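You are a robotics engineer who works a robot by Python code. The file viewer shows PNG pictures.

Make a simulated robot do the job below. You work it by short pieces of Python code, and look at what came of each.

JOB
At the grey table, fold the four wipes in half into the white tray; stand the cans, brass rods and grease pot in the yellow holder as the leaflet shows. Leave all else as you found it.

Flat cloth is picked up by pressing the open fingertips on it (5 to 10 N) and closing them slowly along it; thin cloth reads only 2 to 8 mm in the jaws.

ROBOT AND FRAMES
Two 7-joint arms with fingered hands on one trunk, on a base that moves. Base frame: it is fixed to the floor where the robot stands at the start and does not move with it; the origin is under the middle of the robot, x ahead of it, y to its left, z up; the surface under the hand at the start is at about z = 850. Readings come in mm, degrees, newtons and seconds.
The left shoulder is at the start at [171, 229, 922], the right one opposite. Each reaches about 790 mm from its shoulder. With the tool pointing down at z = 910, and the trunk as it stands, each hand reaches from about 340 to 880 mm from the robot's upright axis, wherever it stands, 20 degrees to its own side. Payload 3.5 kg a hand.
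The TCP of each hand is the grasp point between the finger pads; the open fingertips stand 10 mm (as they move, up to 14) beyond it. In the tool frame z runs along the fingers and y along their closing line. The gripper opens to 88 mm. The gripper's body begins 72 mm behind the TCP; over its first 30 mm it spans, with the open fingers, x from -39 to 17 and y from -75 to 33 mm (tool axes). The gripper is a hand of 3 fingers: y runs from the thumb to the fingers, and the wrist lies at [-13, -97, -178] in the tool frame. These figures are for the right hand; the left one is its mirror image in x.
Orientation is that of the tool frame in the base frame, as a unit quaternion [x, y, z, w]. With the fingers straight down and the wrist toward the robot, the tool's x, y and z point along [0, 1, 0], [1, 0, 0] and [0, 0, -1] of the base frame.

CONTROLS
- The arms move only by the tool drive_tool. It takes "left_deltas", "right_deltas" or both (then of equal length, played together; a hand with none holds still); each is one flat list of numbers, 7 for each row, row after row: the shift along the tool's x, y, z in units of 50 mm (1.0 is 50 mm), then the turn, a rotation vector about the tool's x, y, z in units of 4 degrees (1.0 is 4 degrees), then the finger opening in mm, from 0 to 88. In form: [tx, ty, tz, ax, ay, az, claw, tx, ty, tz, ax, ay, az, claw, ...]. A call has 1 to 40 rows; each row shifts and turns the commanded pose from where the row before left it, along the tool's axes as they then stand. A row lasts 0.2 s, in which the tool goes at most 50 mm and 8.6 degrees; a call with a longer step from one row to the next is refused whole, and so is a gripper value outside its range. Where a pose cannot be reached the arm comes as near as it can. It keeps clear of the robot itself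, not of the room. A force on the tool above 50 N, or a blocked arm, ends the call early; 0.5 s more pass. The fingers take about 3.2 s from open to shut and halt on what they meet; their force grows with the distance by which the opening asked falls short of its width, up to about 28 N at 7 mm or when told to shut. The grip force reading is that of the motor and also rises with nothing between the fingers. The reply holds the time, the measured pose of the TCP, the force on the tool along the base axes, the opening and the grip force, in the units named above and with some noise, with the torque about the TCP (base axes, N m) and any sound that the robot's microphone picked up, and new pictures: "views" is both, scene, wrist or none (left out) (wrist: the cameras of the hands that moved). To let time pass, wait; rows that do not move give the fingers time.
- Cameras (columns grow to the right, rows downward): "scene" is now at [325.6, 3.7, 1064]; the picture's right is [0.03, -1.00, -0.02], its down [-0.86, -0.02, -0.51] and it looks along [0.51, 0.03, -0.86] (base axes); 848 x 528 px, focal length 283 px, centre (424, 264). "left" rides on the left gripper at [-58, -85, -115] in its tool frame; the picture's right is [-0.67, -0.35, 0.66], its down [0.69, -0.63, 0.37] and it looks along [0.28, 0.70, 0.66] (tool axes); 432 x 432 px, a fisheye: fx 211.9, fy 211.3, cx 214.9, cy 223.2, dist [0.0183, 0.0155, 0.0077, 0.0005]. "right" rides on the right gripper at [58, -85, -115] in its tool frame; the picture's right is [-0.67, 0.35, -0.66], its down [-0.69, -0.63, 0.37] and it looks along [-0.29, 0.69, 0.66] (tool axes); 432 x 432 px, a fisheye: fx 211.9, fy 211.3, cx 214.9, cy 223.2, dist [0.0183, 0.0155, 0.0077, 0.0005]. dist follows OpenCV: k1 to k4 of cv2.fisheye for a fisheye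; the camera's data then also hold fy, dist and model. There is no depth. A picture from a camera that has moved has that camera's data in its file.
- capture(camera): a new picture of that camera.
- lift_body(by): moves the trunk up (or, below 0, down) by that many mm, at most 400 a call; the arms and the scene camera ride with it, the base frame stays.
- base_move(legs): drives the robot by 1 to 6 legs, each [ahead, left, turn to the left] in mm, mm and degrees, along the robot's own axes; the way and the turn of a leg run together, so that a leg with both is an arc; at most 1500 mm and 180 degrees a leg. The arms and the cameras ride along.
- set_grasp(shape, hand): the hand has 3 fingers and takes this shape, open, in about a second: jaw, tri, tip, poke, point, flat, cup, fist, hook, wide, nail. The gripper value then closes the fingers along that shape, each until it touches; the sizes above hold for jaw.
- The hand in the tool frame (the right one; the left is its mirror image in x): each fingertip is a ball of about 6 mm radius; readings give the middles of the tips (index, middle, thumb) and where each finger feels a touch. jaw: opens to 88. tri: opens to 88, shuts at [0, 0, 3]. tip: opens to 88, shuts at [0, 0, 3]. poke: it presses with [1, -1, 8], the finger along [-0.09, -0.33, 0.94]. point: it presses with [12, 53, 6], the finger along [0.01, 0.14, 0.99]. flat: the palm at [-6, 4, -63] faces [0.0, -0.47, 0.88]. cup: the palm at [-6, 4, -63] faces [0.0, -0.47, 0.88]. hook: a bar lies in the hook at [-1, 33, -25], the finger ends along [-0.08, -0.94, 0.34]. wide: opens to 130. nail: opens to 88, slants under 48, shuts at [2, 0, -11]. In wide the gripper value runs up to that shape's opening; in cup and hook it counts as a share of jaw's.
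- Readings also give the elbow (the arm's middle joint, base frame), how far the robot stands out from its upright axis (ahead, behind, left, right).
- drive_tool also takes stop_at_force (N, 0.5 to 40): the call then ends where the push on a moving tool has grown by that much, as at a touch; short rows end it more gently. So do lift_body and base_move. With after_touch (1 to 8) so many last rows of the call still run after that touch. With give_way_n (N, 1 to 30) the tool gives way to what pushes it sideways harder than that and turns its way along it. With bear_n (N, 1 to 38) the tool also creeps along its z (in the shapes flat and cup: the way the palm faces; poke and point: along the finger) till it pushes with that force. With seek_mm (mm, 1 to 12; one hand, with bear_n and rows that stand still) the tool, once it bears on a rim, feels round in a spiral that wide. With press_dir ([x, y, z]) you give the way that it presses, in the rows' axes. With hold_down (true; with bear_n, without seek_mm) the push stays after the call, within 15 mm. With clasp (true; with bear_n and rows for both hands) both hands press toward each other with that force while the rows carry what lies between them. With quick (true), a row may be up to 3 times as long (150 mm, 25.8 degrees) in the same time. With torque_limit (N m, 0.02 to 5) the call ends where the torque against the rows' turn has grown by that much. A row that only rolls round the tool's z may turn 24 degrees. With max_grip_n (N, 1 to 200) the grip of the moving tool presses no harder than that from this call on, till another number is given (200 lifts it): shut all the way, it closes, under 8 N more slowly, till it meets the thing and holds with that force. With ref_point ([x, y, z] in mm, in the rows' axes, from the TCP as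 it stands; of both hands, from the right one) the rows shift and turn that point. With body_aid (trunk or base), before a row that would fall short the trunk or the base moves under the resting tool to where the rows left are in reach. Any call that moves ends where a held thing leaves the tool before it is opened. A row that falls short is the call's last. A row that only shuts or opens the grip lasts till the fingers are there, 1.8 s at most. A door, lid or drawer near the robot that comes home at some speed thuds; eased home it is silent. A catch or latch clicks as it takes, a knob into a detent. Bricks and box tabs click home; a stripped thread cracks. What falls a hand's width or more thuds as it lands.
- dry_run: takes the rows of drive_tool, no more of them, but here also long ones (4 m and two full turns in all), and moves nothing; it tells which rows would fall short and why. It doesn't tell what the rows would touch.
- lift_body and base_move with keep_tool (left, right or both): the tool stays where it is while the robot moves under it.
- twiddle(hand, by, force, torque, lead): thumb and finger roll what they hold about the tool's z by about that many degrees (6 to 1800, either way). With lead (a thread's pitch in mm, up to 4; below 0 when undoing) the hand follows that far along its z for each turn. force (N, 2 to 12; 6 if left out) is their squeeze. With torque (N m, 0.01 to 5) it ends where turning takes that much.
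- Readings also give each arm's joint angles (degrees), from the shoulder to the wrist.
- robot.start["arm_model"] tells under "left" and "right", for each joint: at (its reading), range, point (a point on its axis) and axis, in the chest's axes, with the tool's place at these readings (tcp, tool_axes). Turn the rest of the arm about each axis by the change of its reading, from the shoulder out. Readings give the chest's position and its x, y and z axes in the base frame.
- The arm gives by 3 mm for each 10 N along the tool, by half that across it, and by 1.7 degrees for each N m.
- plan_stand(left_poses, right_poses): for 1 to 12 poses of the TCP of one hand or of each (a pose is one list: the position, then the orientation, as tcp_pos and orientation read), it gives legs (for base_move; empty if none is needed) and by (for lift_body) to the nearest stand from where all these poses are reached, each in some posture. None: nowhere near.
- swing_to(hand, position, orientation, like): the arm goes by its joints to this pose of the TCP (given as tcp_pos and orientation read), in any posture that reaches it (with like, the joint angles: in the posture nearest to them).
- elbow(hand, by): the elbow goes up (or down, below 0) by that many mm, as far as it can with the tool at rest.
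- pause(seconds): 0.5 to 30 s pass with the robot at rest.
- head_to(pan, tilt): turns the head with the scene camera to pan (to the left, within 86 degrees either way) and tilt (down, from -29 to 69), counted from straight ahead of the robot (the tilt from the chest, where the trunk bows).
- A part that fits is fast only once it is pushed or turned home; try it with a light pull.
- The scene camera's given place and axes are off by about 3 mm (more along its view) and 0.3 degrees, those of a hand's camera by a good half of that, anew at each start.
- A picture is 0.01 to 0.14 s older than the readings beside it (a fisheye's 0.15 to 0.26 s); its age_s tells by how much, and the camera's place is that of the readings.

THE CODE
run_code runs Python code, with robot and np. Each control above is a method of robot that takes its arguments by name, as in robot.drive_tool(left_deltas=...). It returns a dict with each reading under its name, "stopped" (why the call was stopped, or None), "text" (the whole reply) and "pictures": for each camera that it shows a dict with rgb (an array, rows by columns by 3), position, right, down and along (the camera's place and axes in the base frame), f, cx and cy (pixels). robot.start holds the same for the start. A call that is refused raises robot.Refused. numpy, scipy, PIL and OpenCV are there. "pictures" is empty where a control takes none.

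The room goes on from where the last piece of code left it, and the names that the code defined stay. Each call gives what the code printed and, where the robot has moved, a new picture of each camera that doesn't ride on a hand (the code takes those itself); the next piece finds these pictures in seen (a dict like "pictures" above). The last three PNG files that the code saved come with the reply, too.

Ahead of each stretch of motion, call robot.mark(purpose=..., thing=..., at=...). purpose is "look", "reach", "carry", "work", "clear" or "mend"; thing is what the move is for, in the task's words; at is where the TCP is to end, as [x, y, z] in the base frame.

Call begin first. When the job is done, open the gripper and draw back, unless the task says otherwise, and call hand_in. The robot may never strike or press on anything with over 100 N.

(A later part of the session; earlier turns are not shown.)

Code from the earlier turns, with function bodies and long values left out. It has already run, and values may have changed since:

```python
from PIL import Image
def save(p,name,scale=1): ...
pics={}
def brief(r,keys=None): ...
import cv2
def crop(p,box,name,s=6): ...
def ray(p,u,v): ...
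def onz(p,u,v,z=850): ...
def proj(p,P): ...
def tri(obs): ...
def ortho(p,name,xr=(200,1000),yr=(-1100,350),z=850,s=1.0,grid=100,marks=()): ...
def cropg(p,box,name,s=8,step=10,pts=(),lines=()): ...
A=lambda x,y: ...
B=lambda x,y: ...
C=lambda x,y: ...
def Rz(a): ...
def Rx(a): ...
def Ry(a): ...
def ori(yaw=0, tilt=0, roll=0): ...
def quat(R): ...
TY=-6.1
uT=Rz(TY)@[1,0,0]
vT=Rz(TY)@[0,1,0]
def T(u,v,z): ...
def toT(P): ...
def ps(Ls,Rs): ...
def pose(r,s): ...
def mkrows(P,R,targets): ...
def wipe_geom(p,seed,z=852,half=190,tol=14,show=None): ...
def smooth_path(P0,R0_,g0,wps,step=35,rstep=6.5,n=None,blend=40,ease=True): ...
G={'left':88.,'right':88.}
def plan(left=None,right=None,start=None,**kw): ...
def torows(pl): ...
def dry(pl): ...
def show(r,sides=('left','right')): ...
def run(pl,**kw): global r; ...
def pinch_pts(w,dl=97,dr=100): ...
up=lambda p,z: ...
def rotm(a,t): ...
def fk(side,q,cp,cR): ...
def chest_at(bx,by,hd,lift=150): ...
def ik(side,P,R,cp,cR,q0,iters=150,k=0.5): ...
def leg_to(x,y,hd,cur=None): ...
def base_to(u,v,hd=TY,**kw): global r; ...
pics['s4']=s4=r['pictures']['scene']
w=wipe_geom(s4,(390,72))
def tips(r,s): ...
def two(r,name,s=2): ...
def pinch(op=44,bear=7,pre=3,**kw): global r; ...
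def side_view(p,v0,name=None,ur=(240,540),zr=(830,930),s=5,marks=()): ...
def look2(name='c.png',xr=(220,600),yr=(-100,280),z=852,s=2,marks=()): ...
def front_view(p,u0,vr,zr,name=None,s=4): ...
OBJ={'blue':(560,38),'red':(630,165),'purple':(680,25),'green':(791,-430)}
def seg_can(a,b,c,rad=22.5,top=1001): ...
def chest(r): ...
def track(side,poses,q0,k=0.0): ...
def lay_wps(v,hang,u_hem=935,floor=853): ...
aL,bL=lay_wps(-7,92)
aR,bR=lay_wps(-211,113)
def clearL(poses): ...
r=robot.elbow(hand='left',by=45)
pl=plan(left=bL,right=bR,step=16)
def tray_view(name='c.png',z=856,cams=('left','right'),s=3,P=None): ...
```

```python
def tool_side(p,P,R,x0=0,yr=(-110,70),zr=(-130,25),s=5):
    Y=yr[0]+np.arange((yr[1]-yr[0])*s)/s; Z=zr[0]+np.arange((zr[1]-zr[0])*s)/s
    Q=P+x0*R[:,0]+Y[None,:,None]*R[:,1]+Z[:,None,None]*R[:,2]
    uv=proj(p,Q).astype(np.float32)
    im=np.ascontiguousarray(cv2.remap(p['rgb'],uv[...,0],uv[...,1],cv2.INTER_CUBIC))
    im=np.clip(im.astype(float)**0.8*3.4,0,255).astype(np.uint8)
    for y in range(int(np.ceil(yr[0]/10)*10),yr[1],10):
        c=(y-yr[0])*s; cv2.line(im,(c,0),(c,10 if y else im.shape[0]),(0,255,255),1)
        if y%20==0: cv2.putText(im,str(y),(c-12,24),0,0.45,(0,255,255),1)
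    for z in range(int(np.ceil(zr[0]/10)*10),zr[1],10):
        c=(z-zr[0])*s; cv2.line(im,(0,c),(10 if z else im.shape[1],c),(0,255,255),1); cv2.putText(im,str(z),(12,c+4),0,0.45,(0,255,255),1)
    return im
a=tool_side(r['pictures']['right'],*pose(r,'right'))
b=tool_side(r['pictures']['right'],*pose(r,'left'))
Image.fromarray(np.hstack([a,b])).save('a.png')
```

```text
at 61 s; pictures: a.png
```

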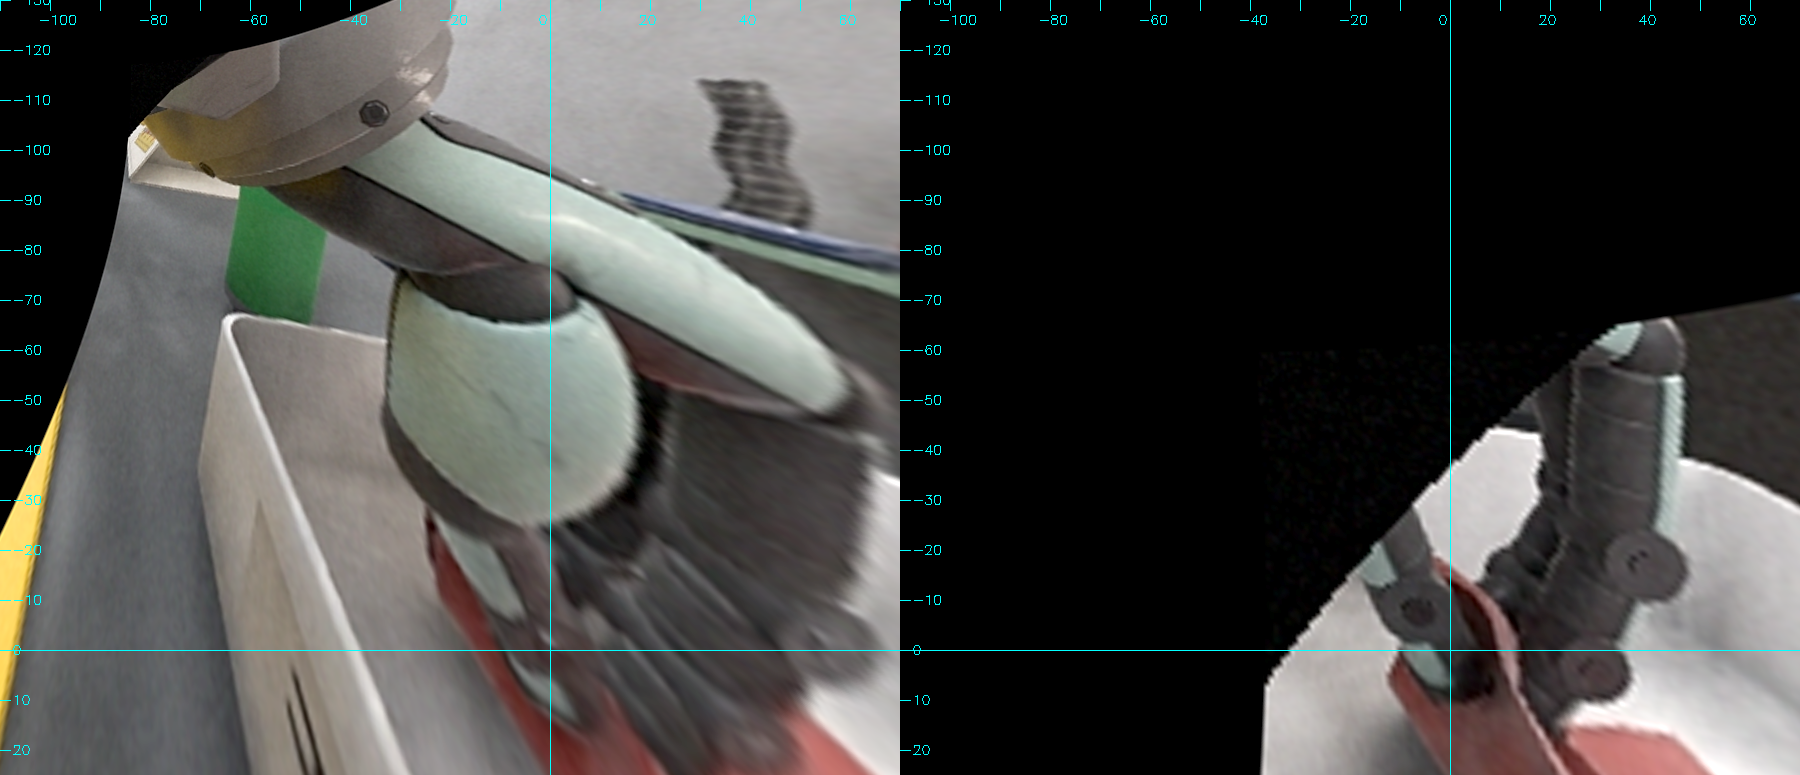

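```python
robot.mark(purpose="carry",thing="red wipe",at=T(831,-7,871).tolist())
R8=ori(TY,8); R4=ori(TY,4)
Lp=[(T(840,-7,879),ori(TY,10),0),(T(834,-7,873),ori(TY,9),0),(T(831,-7,871),R8,0)]
Rp=[(T(824,-211,881),ori(TY,10),0),(T(823,-211,877),ori(TY,9),0),(T(822,-211,875),R8,0)]
run({'left':Lp,'right':Rp})
robot.mark(purpose="clear",thing="red wipe",at=T(800,-7,990).tolist())
Lp=[(T(831,-7,871),R8,20),(T(827,-7,873),R8,20),(T(821,-7,878),ori(TY,6),20),(T(815,-7,888),R4,20),(T(808,-7,905),R4,20),(T(800,-7,930),R4,26),(T(795,-7,960),R4,32),(T(792,-7,975),R4,38)]
Rp=[(T(822,-211,875),R8,20),(T(821,-211,877),R8,20),(T(818,-211,881),ori(TY,6),20),(T(814,-211,890),R4,20),(T(808,-211,905),R4,20),(T(800,-211,930),R4,26),(T(795,-211,960),R4,32),(T(792,-211,975),R4,38)]
run({'left':Lp,'right':Rp},views='both'); show(r)
two(r,'h.png'); tray_view(P=r['pictures'])
```

```text
t 64.2 stopped None base [102.0, -116.5, -6.0] chest [139.7, -123.6, 1089.9] travel [-171.0, 284.0]
  left [786.7 -91.6 975. ] T [791.98  -7.48 975.  ] z-axis [ 0.07 -0.01 -1.  ] F [-1.5, -0.1, 1.6] open 35.5 grip 0.1 elbow [495.0, 145.0, 1227.0] q [123.2, 46.0, -110.3, 80.7, 95.6, -57.3, 85.1]
  right [ 765.1 -293.4  975.3] T [ 791.95 -210.44  975.3 ] z-axis [ 0.07 -0.01 -1.  ] F [1.4, 0.6, -2.4] open 37.2 grip 0.0 elbow [439.0, -488.0, 1170.0] q [108.9, 48.0, -86.5, 80.8, -132.8, 73.9, -135.4]
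   left joints allow a turn about the tool's z of : [90.0, -80.0]
   right joints allow a turn about the tool's z of : [80.0, -30.0]
at 64 s; pictures: scene, h.png, c.png
```

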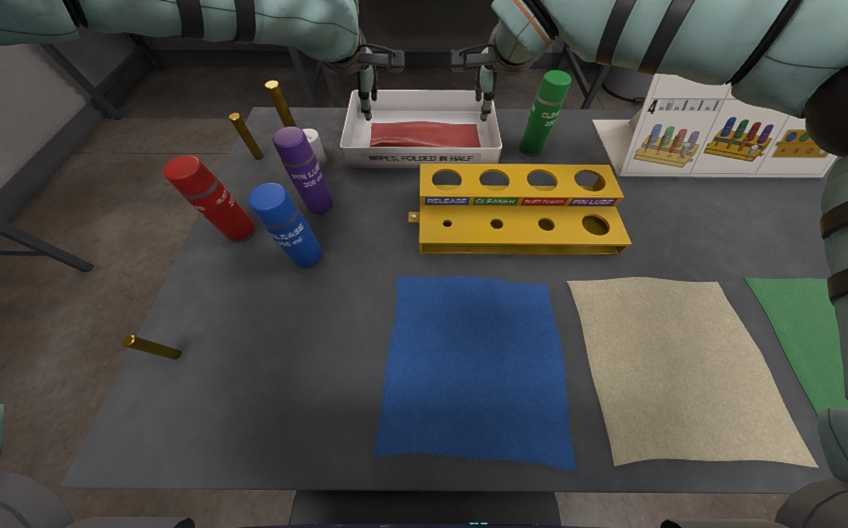

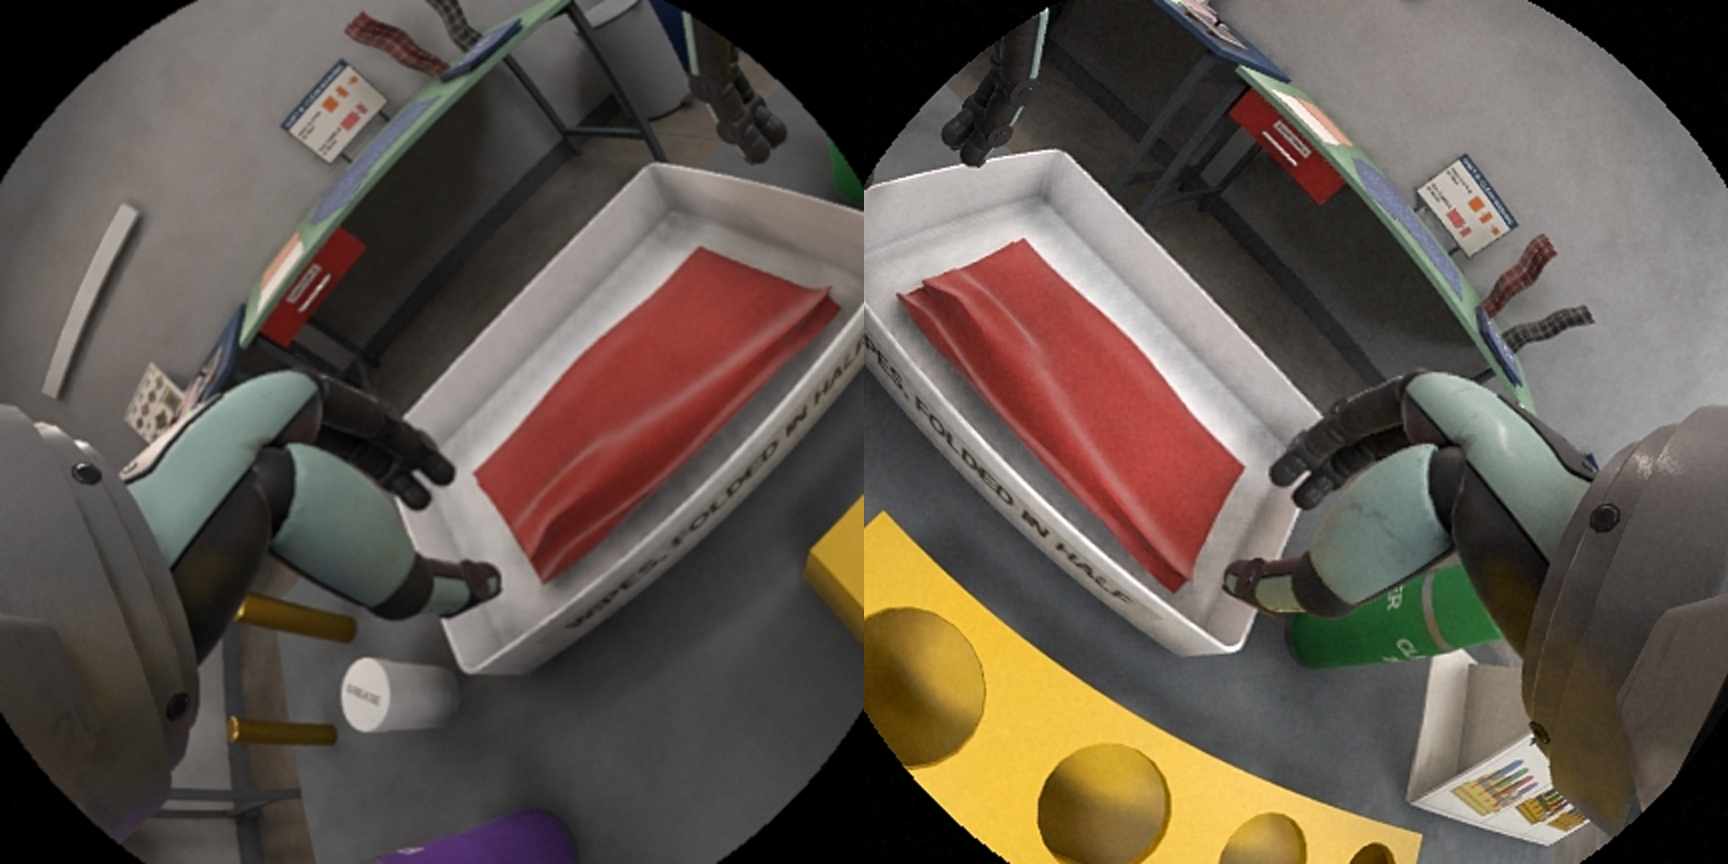

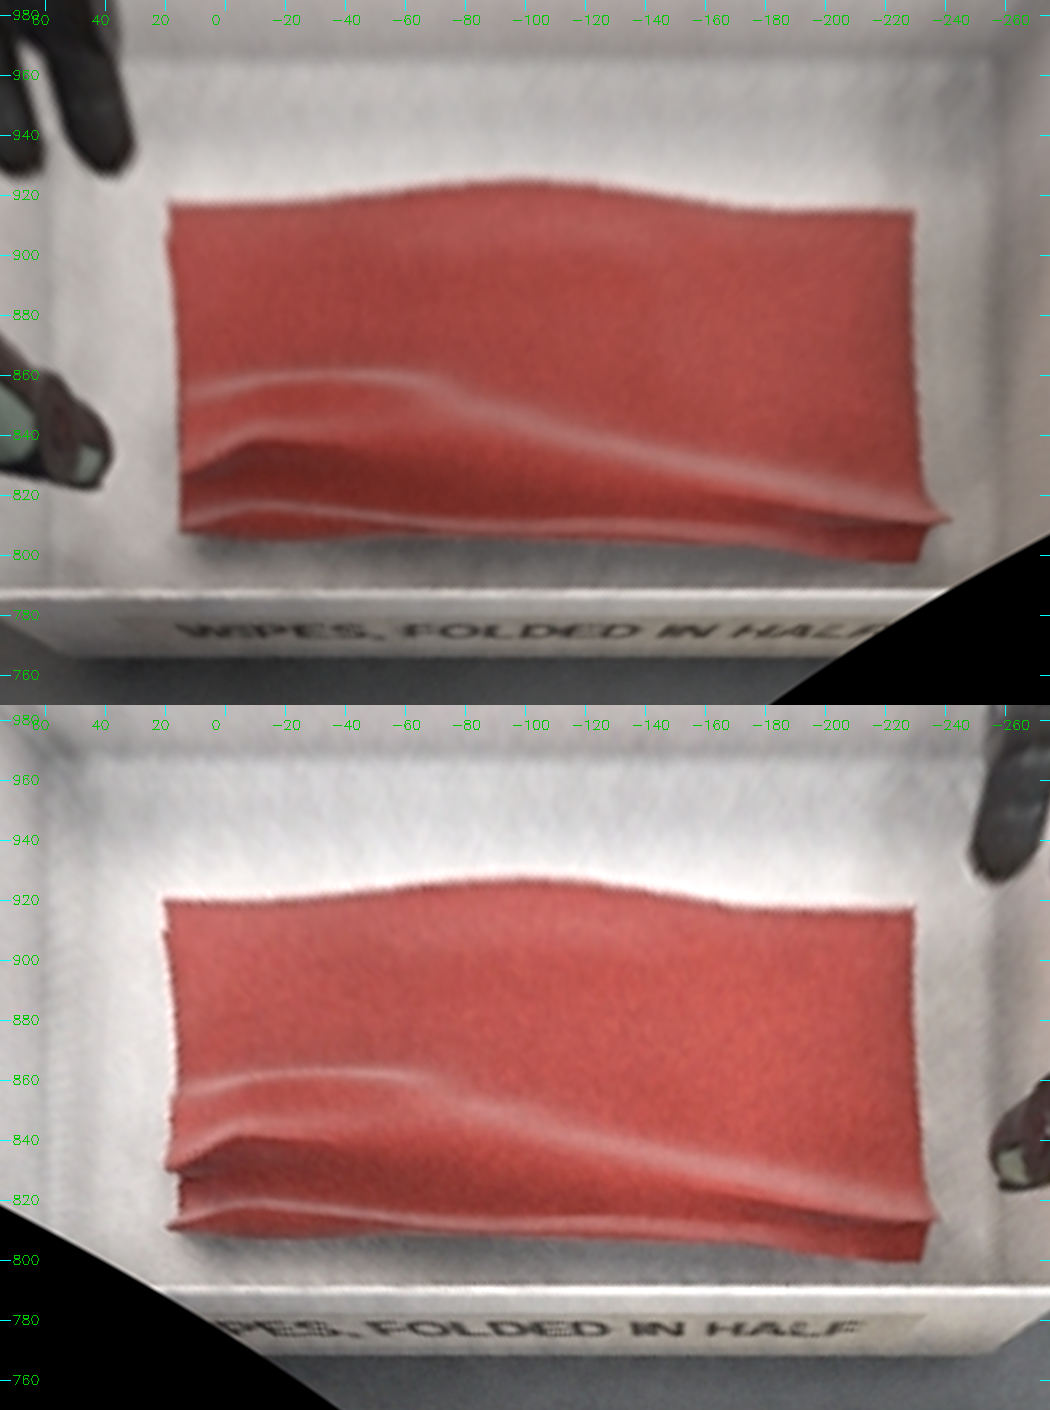

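```python
pics['s9']=sc=r['pictures']['scene']
for c in('left','right'): pics[c+'9']=r['pictures'][c]
def wT(w): return [toT(np.r_[x,0])[:2].round(1) for x in w['cor']],toT(np.r_[w['cen'],0])[:2].round(1),toT(np.r_[w['cm'],0])[:2].round(1),round(w['yaw'],1),round(w['lu']),round(w['lv'])
wb=wipe_geom(sc,(358,-213),show='w.png'); print(wT(wb))
print(wT(wipe_geom(s4,(358,-213))))
def pinch_geom(w,inset=25,bias=2.5):
    # in the wipe's own axes: the middle between near and far hem at the two pinch columns
    Rm=Rz(w['yaw'])[:2,:2]; Q=(w['W']-w['cen'])@Rm; out=[]
    side=np.abs(Q[:,0])<35
    vl=Q[side&(Q[:,1]>0),1].mean(); vr=Q[side&(Q[:,1]<0),1].mean()
    mid=(vl+vr)/2
    for v in (mid+125-inset,mid-125+inset):
        k=np.abs(Q[:,1]-(v-mid))<14
        u=(Q[k&(Q[:,0]>60),0].mean()+Q[k&(Q[:,0]<-60),0].mean())/2
        out.append(np.r_[w['cen']+Rm@[u+bias,v],0])
    print('edges',round(vl,1),round(vr,1),'pinch T',toT(out[0])[:2],toT(out[1])[:2])
    return out
pL,pR=pinch_geom(wb)
pinch_geom(w)
```

```text
([array([510.6, -63.1]), array([ 494.7, -309.2]), array([ 245.4, -292.1]), array([260.3, -45.1])], array([ 377.7, -177.4]), array([ 381.8, -180. ]), np.float64(-9.9), 250, 247)
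([array([510.2, -63.6]), array([ 493.5, -307.8]), array([ 244.3, -290.7]), array([259.2, -44.7])], array([ 376.8, -176.7]), array([ 380.7, -179.5]), np.float64(-10.0), 251, 246)
edges 122.2 -130.0 pinch T [388.39 -81.78] [ 374.97 -281.32]
edges 121.9 -129.9 pinch T [383.   207.89] [383.58   7.89]
at 64 s; pictures: w.png
```

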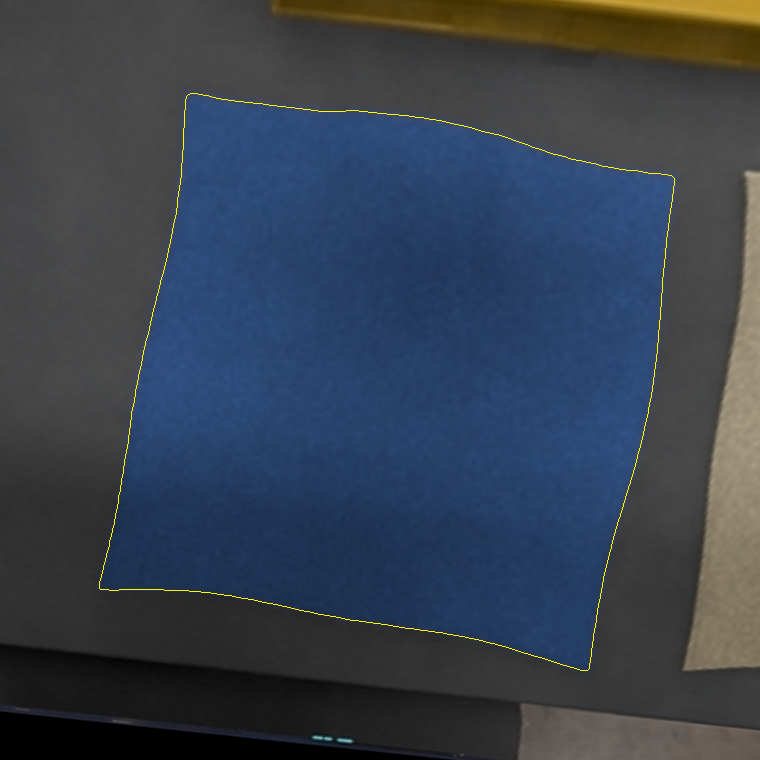

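```python
pL=pL+1.5*vT
robot.mark(purpose="reach",thing="blue wipe",at=up(pL,862).tolist())
base_to(-70,-165)
OP=46
Rw=ori(wb['yaw'],2)
pl=plan(left=[(up(pL+40*uT,950),Rw,OP),(up(pL,905),Rw,OP),(up(pL,865),Rw,OP)],right=[(up(pR+40*uT,950),Rw,OP),(up(pR,905),Rw,OP),(up(pR,865),Rw,OP)],step=32,blend=25)
o=dry(pl)
if 'every row' in o['text']:
    run(pl); show(r); print(r['left_fingertips'],r['right_fingertips'])
    ps_=look2(xr=(170,550),yr=(-400,-20),marks=[tuple(x) for x in wb['cor']])
```

```text
base now T [ -70.48 -172.37] -6.4 stopped None
DRY 12 rows: every row is in reach
t 69.3 stopped None base [-88.2, -163.9, -6.4] chest [-47.9, -163.6, 1088.8] travel [-171.0, 284.0]
  left [ 378.2 -121.1  864.6] T [388.93 -80.23 864.6 ] z-axis [ 0.04 -0.   -1.  ] F [-0.1, 0.1, 0.4] open 45.8 grip 0.1 elbow [303.0, 127.0, 1227.0] q [123.7, 50.1, -118.3, 132.1, 66.4, -74.1, 142.3]
  right [ 343.1 -320.1  864.9] T [ 375.17 -281.83  864.9 ] z-axis [ 0.03 -0.   -1.  ] F [-0.7, 1.2, 0.1] open 44.6 grip 0.1 elbow [224.0, -578.0, 1156.0] q [105.0, 58.1, -98.7, 136.5, -163.8, 96.2, -94.4]
   left joints allow a turn about the tool's z of : [360.0, -30.0]
   right joints allow a turn about the tool's z of : [310.0, -70.0]
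[[-5.3, 28.5, 2.9], [9.0, 28.8, 2.9], [0.4, -29.3, 3.6]] [[5.4, 27.7, 2.1], [-9.0, 28.7, 3.8], [0.1, -29.0, 3.1]]
at 69 s; pictures: scene, c.png
```

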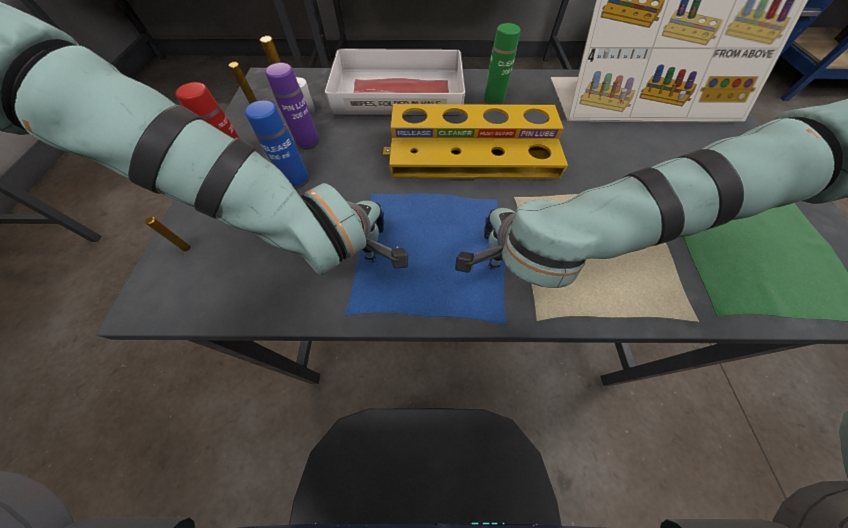

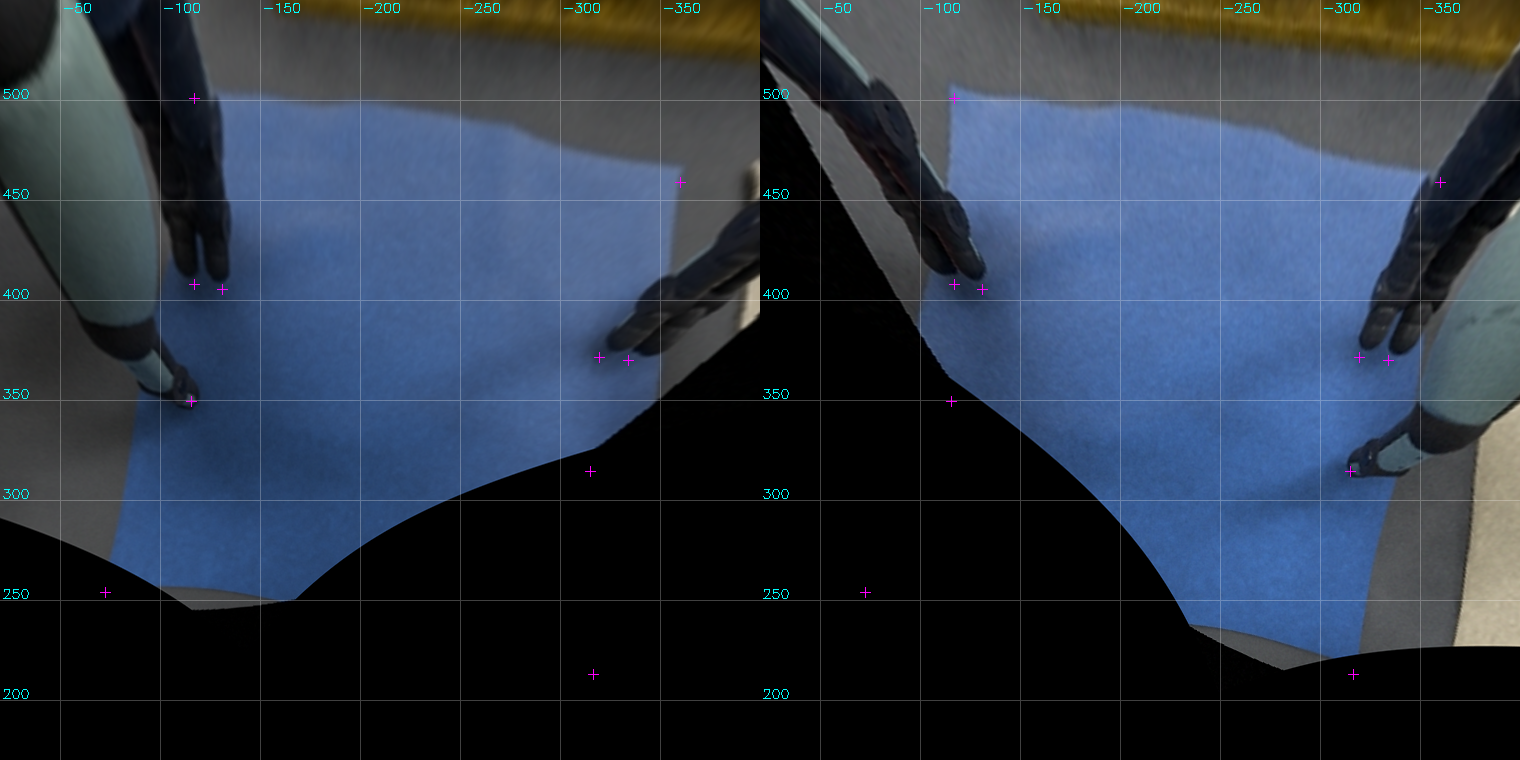

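```python
def pinch(op=46,bear=9,du=(0,0),**kw):
    global r
    gs=[op]*2+list(np.arange(op-5,2,-5))+[0,0]
    def rows(d): return [x for i,g in enumerate(gs) for x in [0,d/50 if i==0 else 0,0,0,0,0,float(g)]]
    r=robot.drive_tool(left_deltas=rows(du[0]),right_deltas=rows(du[1]),bear_n=bear,max_grip_n=14,**kw)
    G['left']=G['right']=0.
    show(r); print(r['left_fingertips'],r['right_fingertips'])
robot.mark(purpose="work",thing="blue wipe",at=up(pL,859).tolist())
pinch(OP,9,du=(1.5,2),views='both')
two(r,'h.png')
ps_=look2(xr=(170,550),yr=(-400,-20),marks=[tuple(x) for x in wb['cor']])
```

```text
t 73.1 stopped None base [-88.2, -163.9, -6.4] chest [-49.5, -163.2, 1089.3] travel [-171.0, 284.0]
  left [ 380.  -121.1  858.8] T [390.72 -80.03 858.8 ] z-axis [ 0.04 -0.01 -1.  ] F [1.4, 1.4, 11.1] open 10.3 grip 13.7 elbow [306.0, 126.0, 1221.0] q [122.3, 49.6, -118.4, 131.3, 64.9, -74.3, 142.7]
  right [ 345.6 -320.   858.9] T [ 377.65 -281.46  858.9 ] z-axis [ 0.04 -0.   -1.  ] F [2.9, 0.1, 6.6] open 13.4 grip 13.5 elbow [225.0, -578.0, 1152.0] q [104.0, 57.5, -99.3, 135.6, -165.0, 95.7, -94.1]
   left_mean force : [0.1, 0.51, 8.08]
   right_mean force : [-0.25, 0.1, 7.7]
   left joints allow a turn about the tool's z of : [360.0, -30.0]
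   right joints allow a turn about the tool's z of : [310.0, -70.0]
[[-4.9, 9.2, 1.6], [8.9, 8.2, 0.5], [-1.6, -1.5, 0.5]] [[5.2, 6.9, 2.0], [-8.7, 12.9, 2.6], [1.0, -4.7, -0.1]]
at 73 s; pictures: scene, h.png, c.png
```

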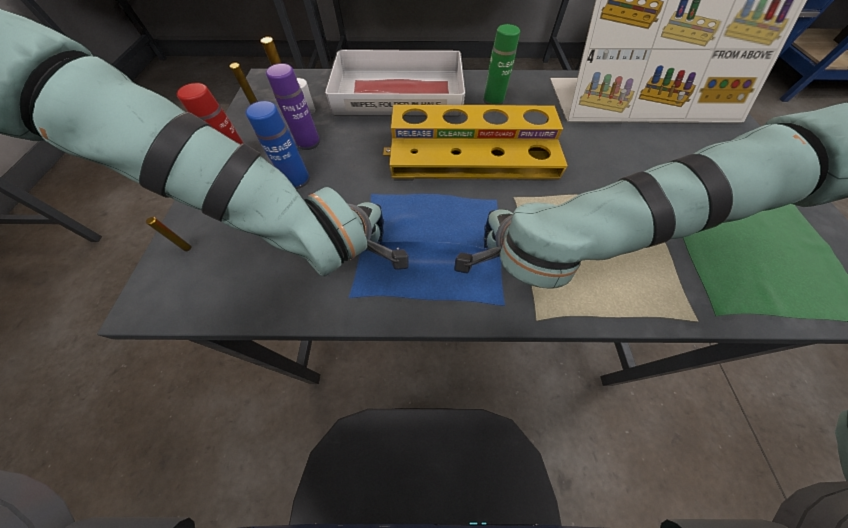

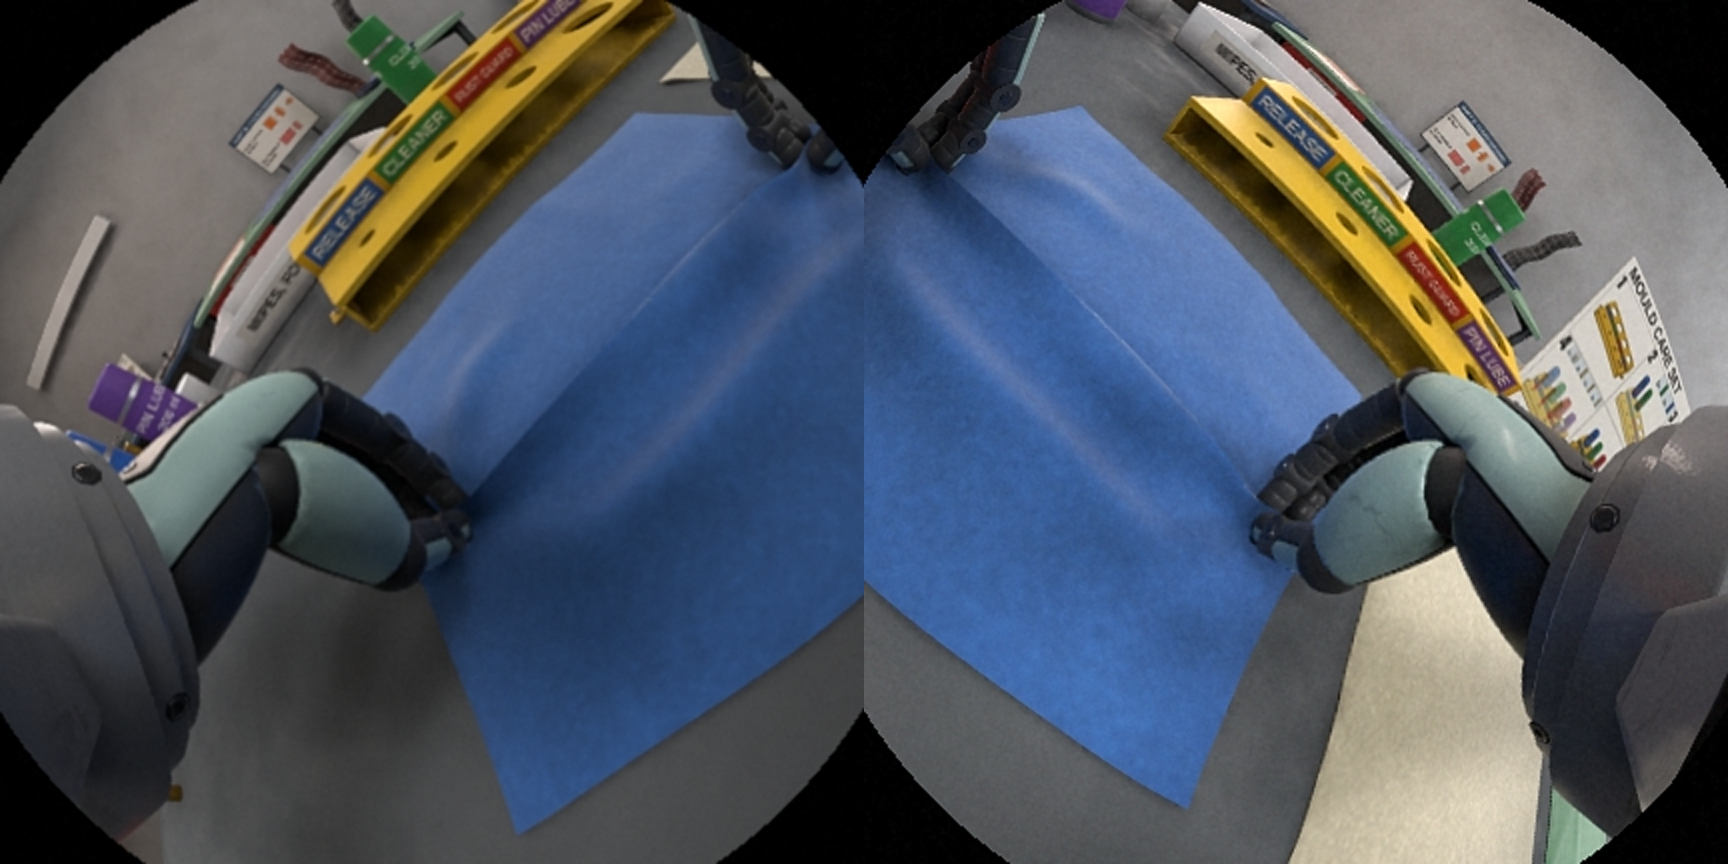

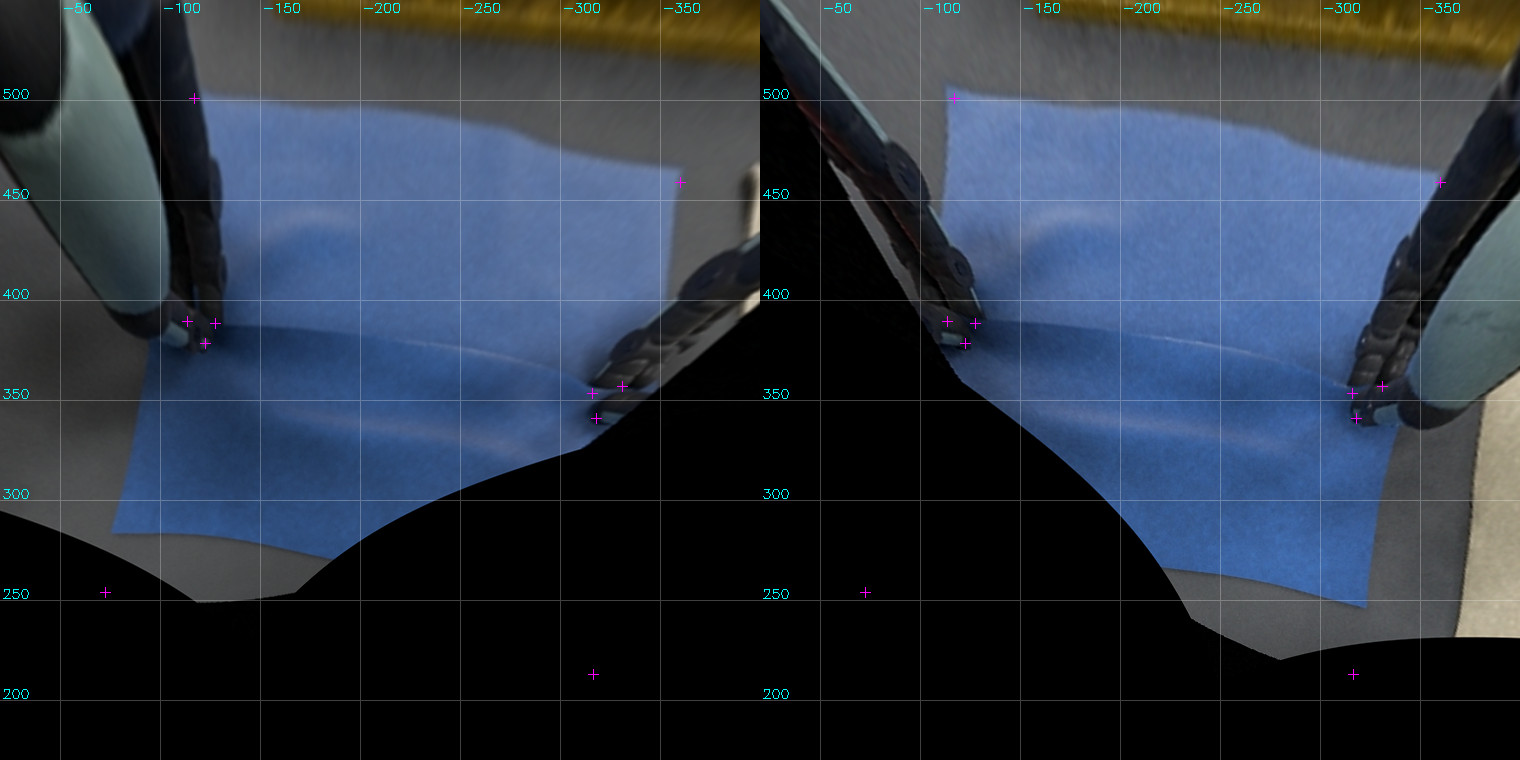

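```python
robot.mark(purpose="work",thing="blue wipe",at=up(pL,900).tolist())
def lift0(prof=(861,864,869,877,887,897)):
    PL,RL=pose(r,'left'); PR,RR=pose(r,'right')
    run({'left':[(up(PL,z),RL,0) for z in prof],'right':[(up(PR,z),RR,0) for z in prof]},views='both'); show(r); print(r['left_fingertips'],r['right_fingertips'])
    two(r,'h.png')
lift0()
```

```text
t 74.9 stopped None base [-88.2, -163.9, -6.4] chest [-49.2, -163.4, 1090.8] travel [-171.0, 284.0]
  left [ 379.1 -121.6  893.8] T [389.88 -80.63 893.8 ] z-axis [ 0.04 -0.   -1.  ] F [1.0, 0.0, 1.9] open 7.2 grip 14.2 elbow [292.0, 135.0, 1247.0] q [127.3, 52.5, -116.9, 132.6, 71.3, -72.9, 138.1]
  right [ 345.  -320.6  894.8] T [ 377.11 -282.12  894.8 ] z-axis [ 0.03 -0.   -1.  ] F [1.4, -0.3, -4.1] open 7.2 grip 14.1 elbow [215.0, -578.0, 1188.0] q [111.2, 59.9, -99.7, 136.9, -156.9, 93.3, -94.3]
   left joints allow a turn about the tool's z of : [60.0, -80.0]
   right joints allow a turn about the tool's z of : [310.0, -60.0]
[[-4.9, 8.5, 3.8], [9.0, 6.8, 1.0], [0.1, -1.6, 0.0]] [[5.3, 6.9, 2.9], [-8.7, 7.3, 1.7], [1.0, -4.7, -0.1]]
at 75 s; pictures: scene, h.png
```

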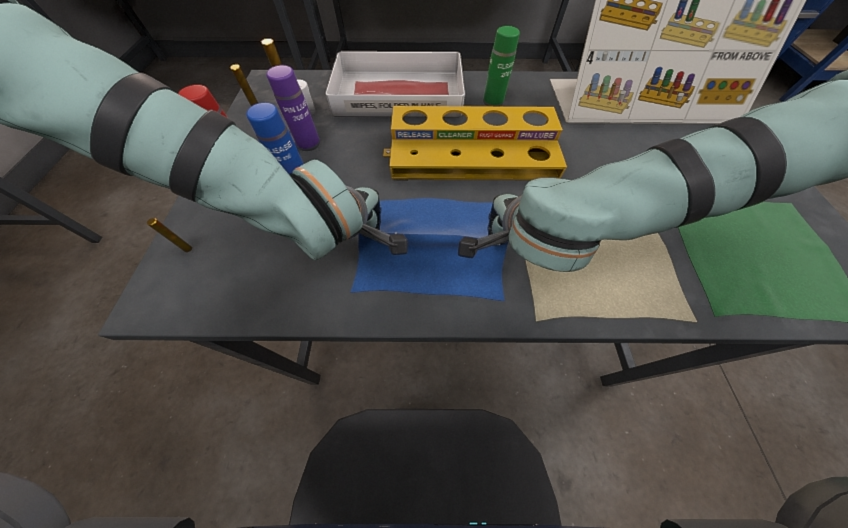

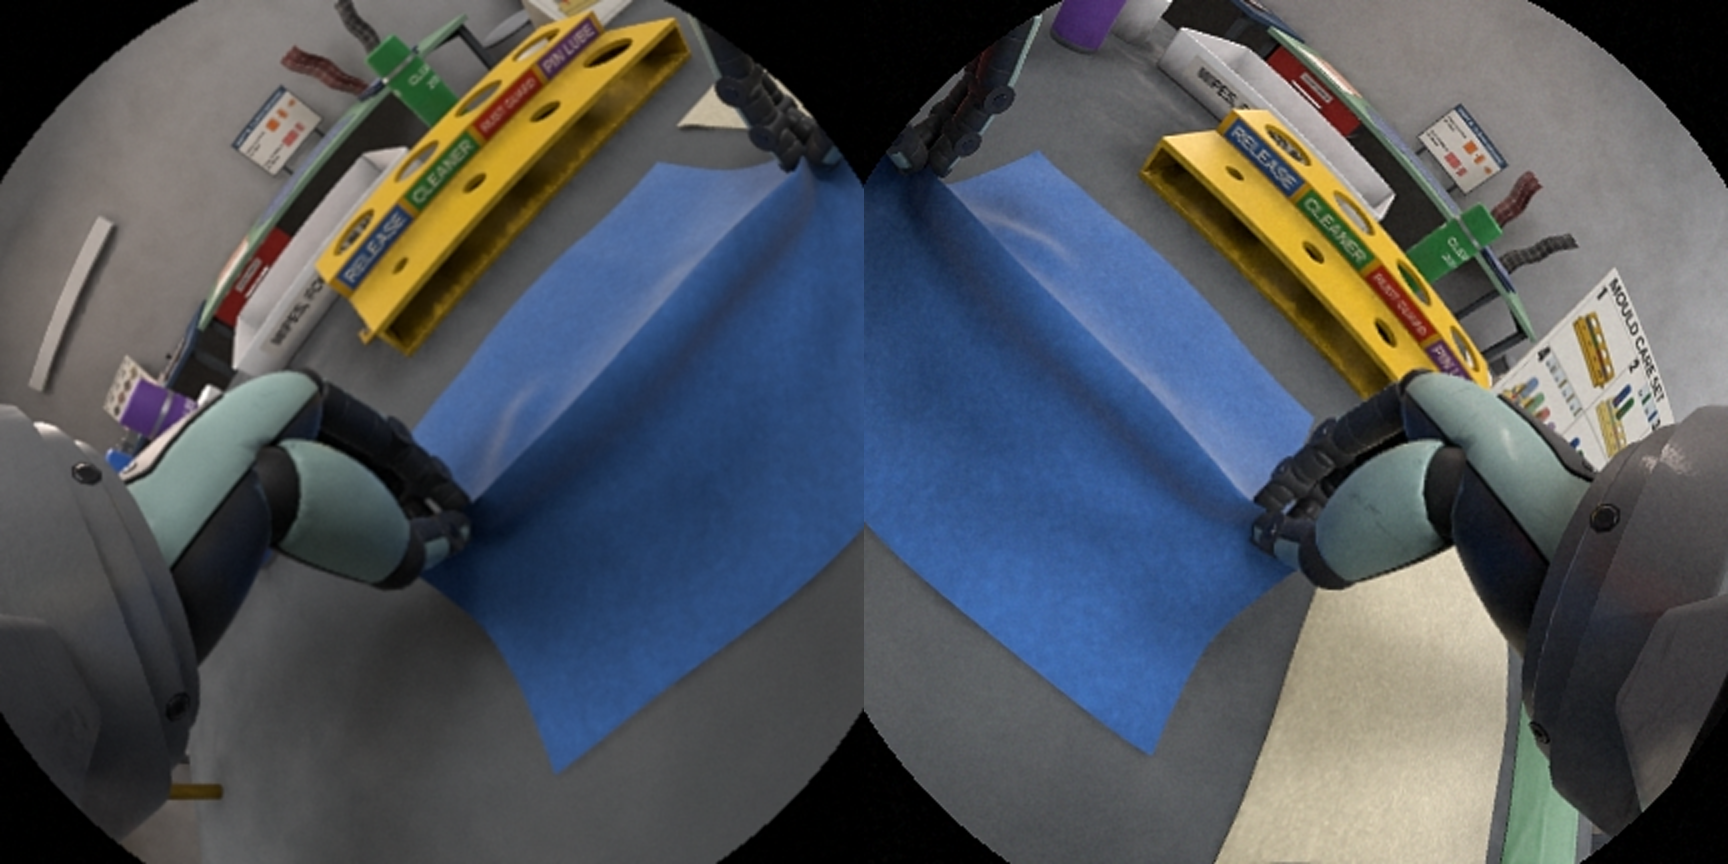

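```python
def baseT(): return toT([*r['robot x, y, heading'][:2],0])[:2]
def lift_carry(thing,z=1065,gap=201.5,du=462):
    bu,bv=baseT(); R_=ori(r['robot x, y, heading'][2],4); c=bv+1
    Rb=Rz(r['robot x, y, heading'][2]); b=np.r_[r['robot x, y, heading'][:2],0]
    tl=b+Rb@[du,gap/2,z]; tr=b+Rb@[du,-gap/2,z]
    robot.mark(purpose="work",thing=thing,at=tl.tolist())
    PL,RL=pose(r,'left'); PR,RR=pose(r,'right')
    pl=plan(left=[(up(PL,965),RL,0),(tl,R_,0)],right=[(up(PR,965),RR,0),(tr,R_,0)],step=24)
    o=dry(pl); assert 'every row' in o['text']
    run(pl,views='both'); show(r)
lift_carry('blue wipe')
if r['stopped'] is None:
    robot.mark(purpose="carry",thing="blue wipe",at=T(830,-5,885).tolist())
    base_to(114,-102); show(r)
    tl=toT(pose(r,'left')[0]); 
    front_view(r['pictures']['scene'],tl[0],(tl[1]-270,tl[1]+60),(tl[2]-150,tl[2]+40),'a.png')
    hp={c:robot.capture(camera=c)['pictures'][c] for c in('left','right')}
    two({'pictures':hp},'h.png')
```

```text
DRY 10 rows: every row is in reach
t 77.7 stopped None base [-88.2, -163.9, -6.4] chest [-49.5, -163.3, 1090.4] travel [-171.0, 284.0]
  left [ 382.2 -114.7 1065.6] T [ 392.22  -73.44 1065.6 ] z-axis [ 0.07 -0.   -1.  ] F [0.4, 0.5, 0.1] open 7.2 grip 14.1 elbow [208.0, 176.0, 1329.0] q [151.0, 64.1, -111.6, 127.7, 106.0, -75.2, 114.6]
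  right [ 359.1 -315.2 1064. ] T [ 390.56 -275.26 1064.  ] z-axis [ 0.07 -0.01 -1.  ] F [-0.1, -1.0, -2.6] open 7.0 grip 13.3 elbow [160.0, -587.0, 1266.0] q [129.7, 68.7, -86.9, 129.5, -129.5, 95.5, -116.9]
   left joints allow a turn about the tool's z of : [120.0, -80.0]
   right joints allow a turn about the tool's z of : [320.0, -50.0]
base now T [116.5  -97.27] -5.9 stopped None
t 80.2 stopped None base [105.5, -109.1, -5.9] chest [143.3, -112.2, 1090.2] travel [-171.0, 284.0]
  left [ 574.9  -61.3 1063.6] T [ 578.16    0.14 1063.6 ] z-axis [ 0.07 -0.01 -1.  ] F [-1.3, 0.1, 0.6] open 7.2 grip 14.3 elbow [398.0, 228.0, 1328.0] q [151.0, 64.1, -111.7, 127.9, 105.5, -75.1, 115.7]
  right [ 553.  -261.6 1062.3] T [ 577.67 -201.35 1062.3 ] z-axis [ 0.07 -0.01 -1.  ] F [-1.0, 0.5, -0.5] open 7.0 grip 14.0 elbow [354.0, -535.0, 1266.0] q [129.7, 68.6, -86.9, 129.5, -129.6, 95.5, -116.9]
at 82 s; pictures: scene, a.png, h.png
```

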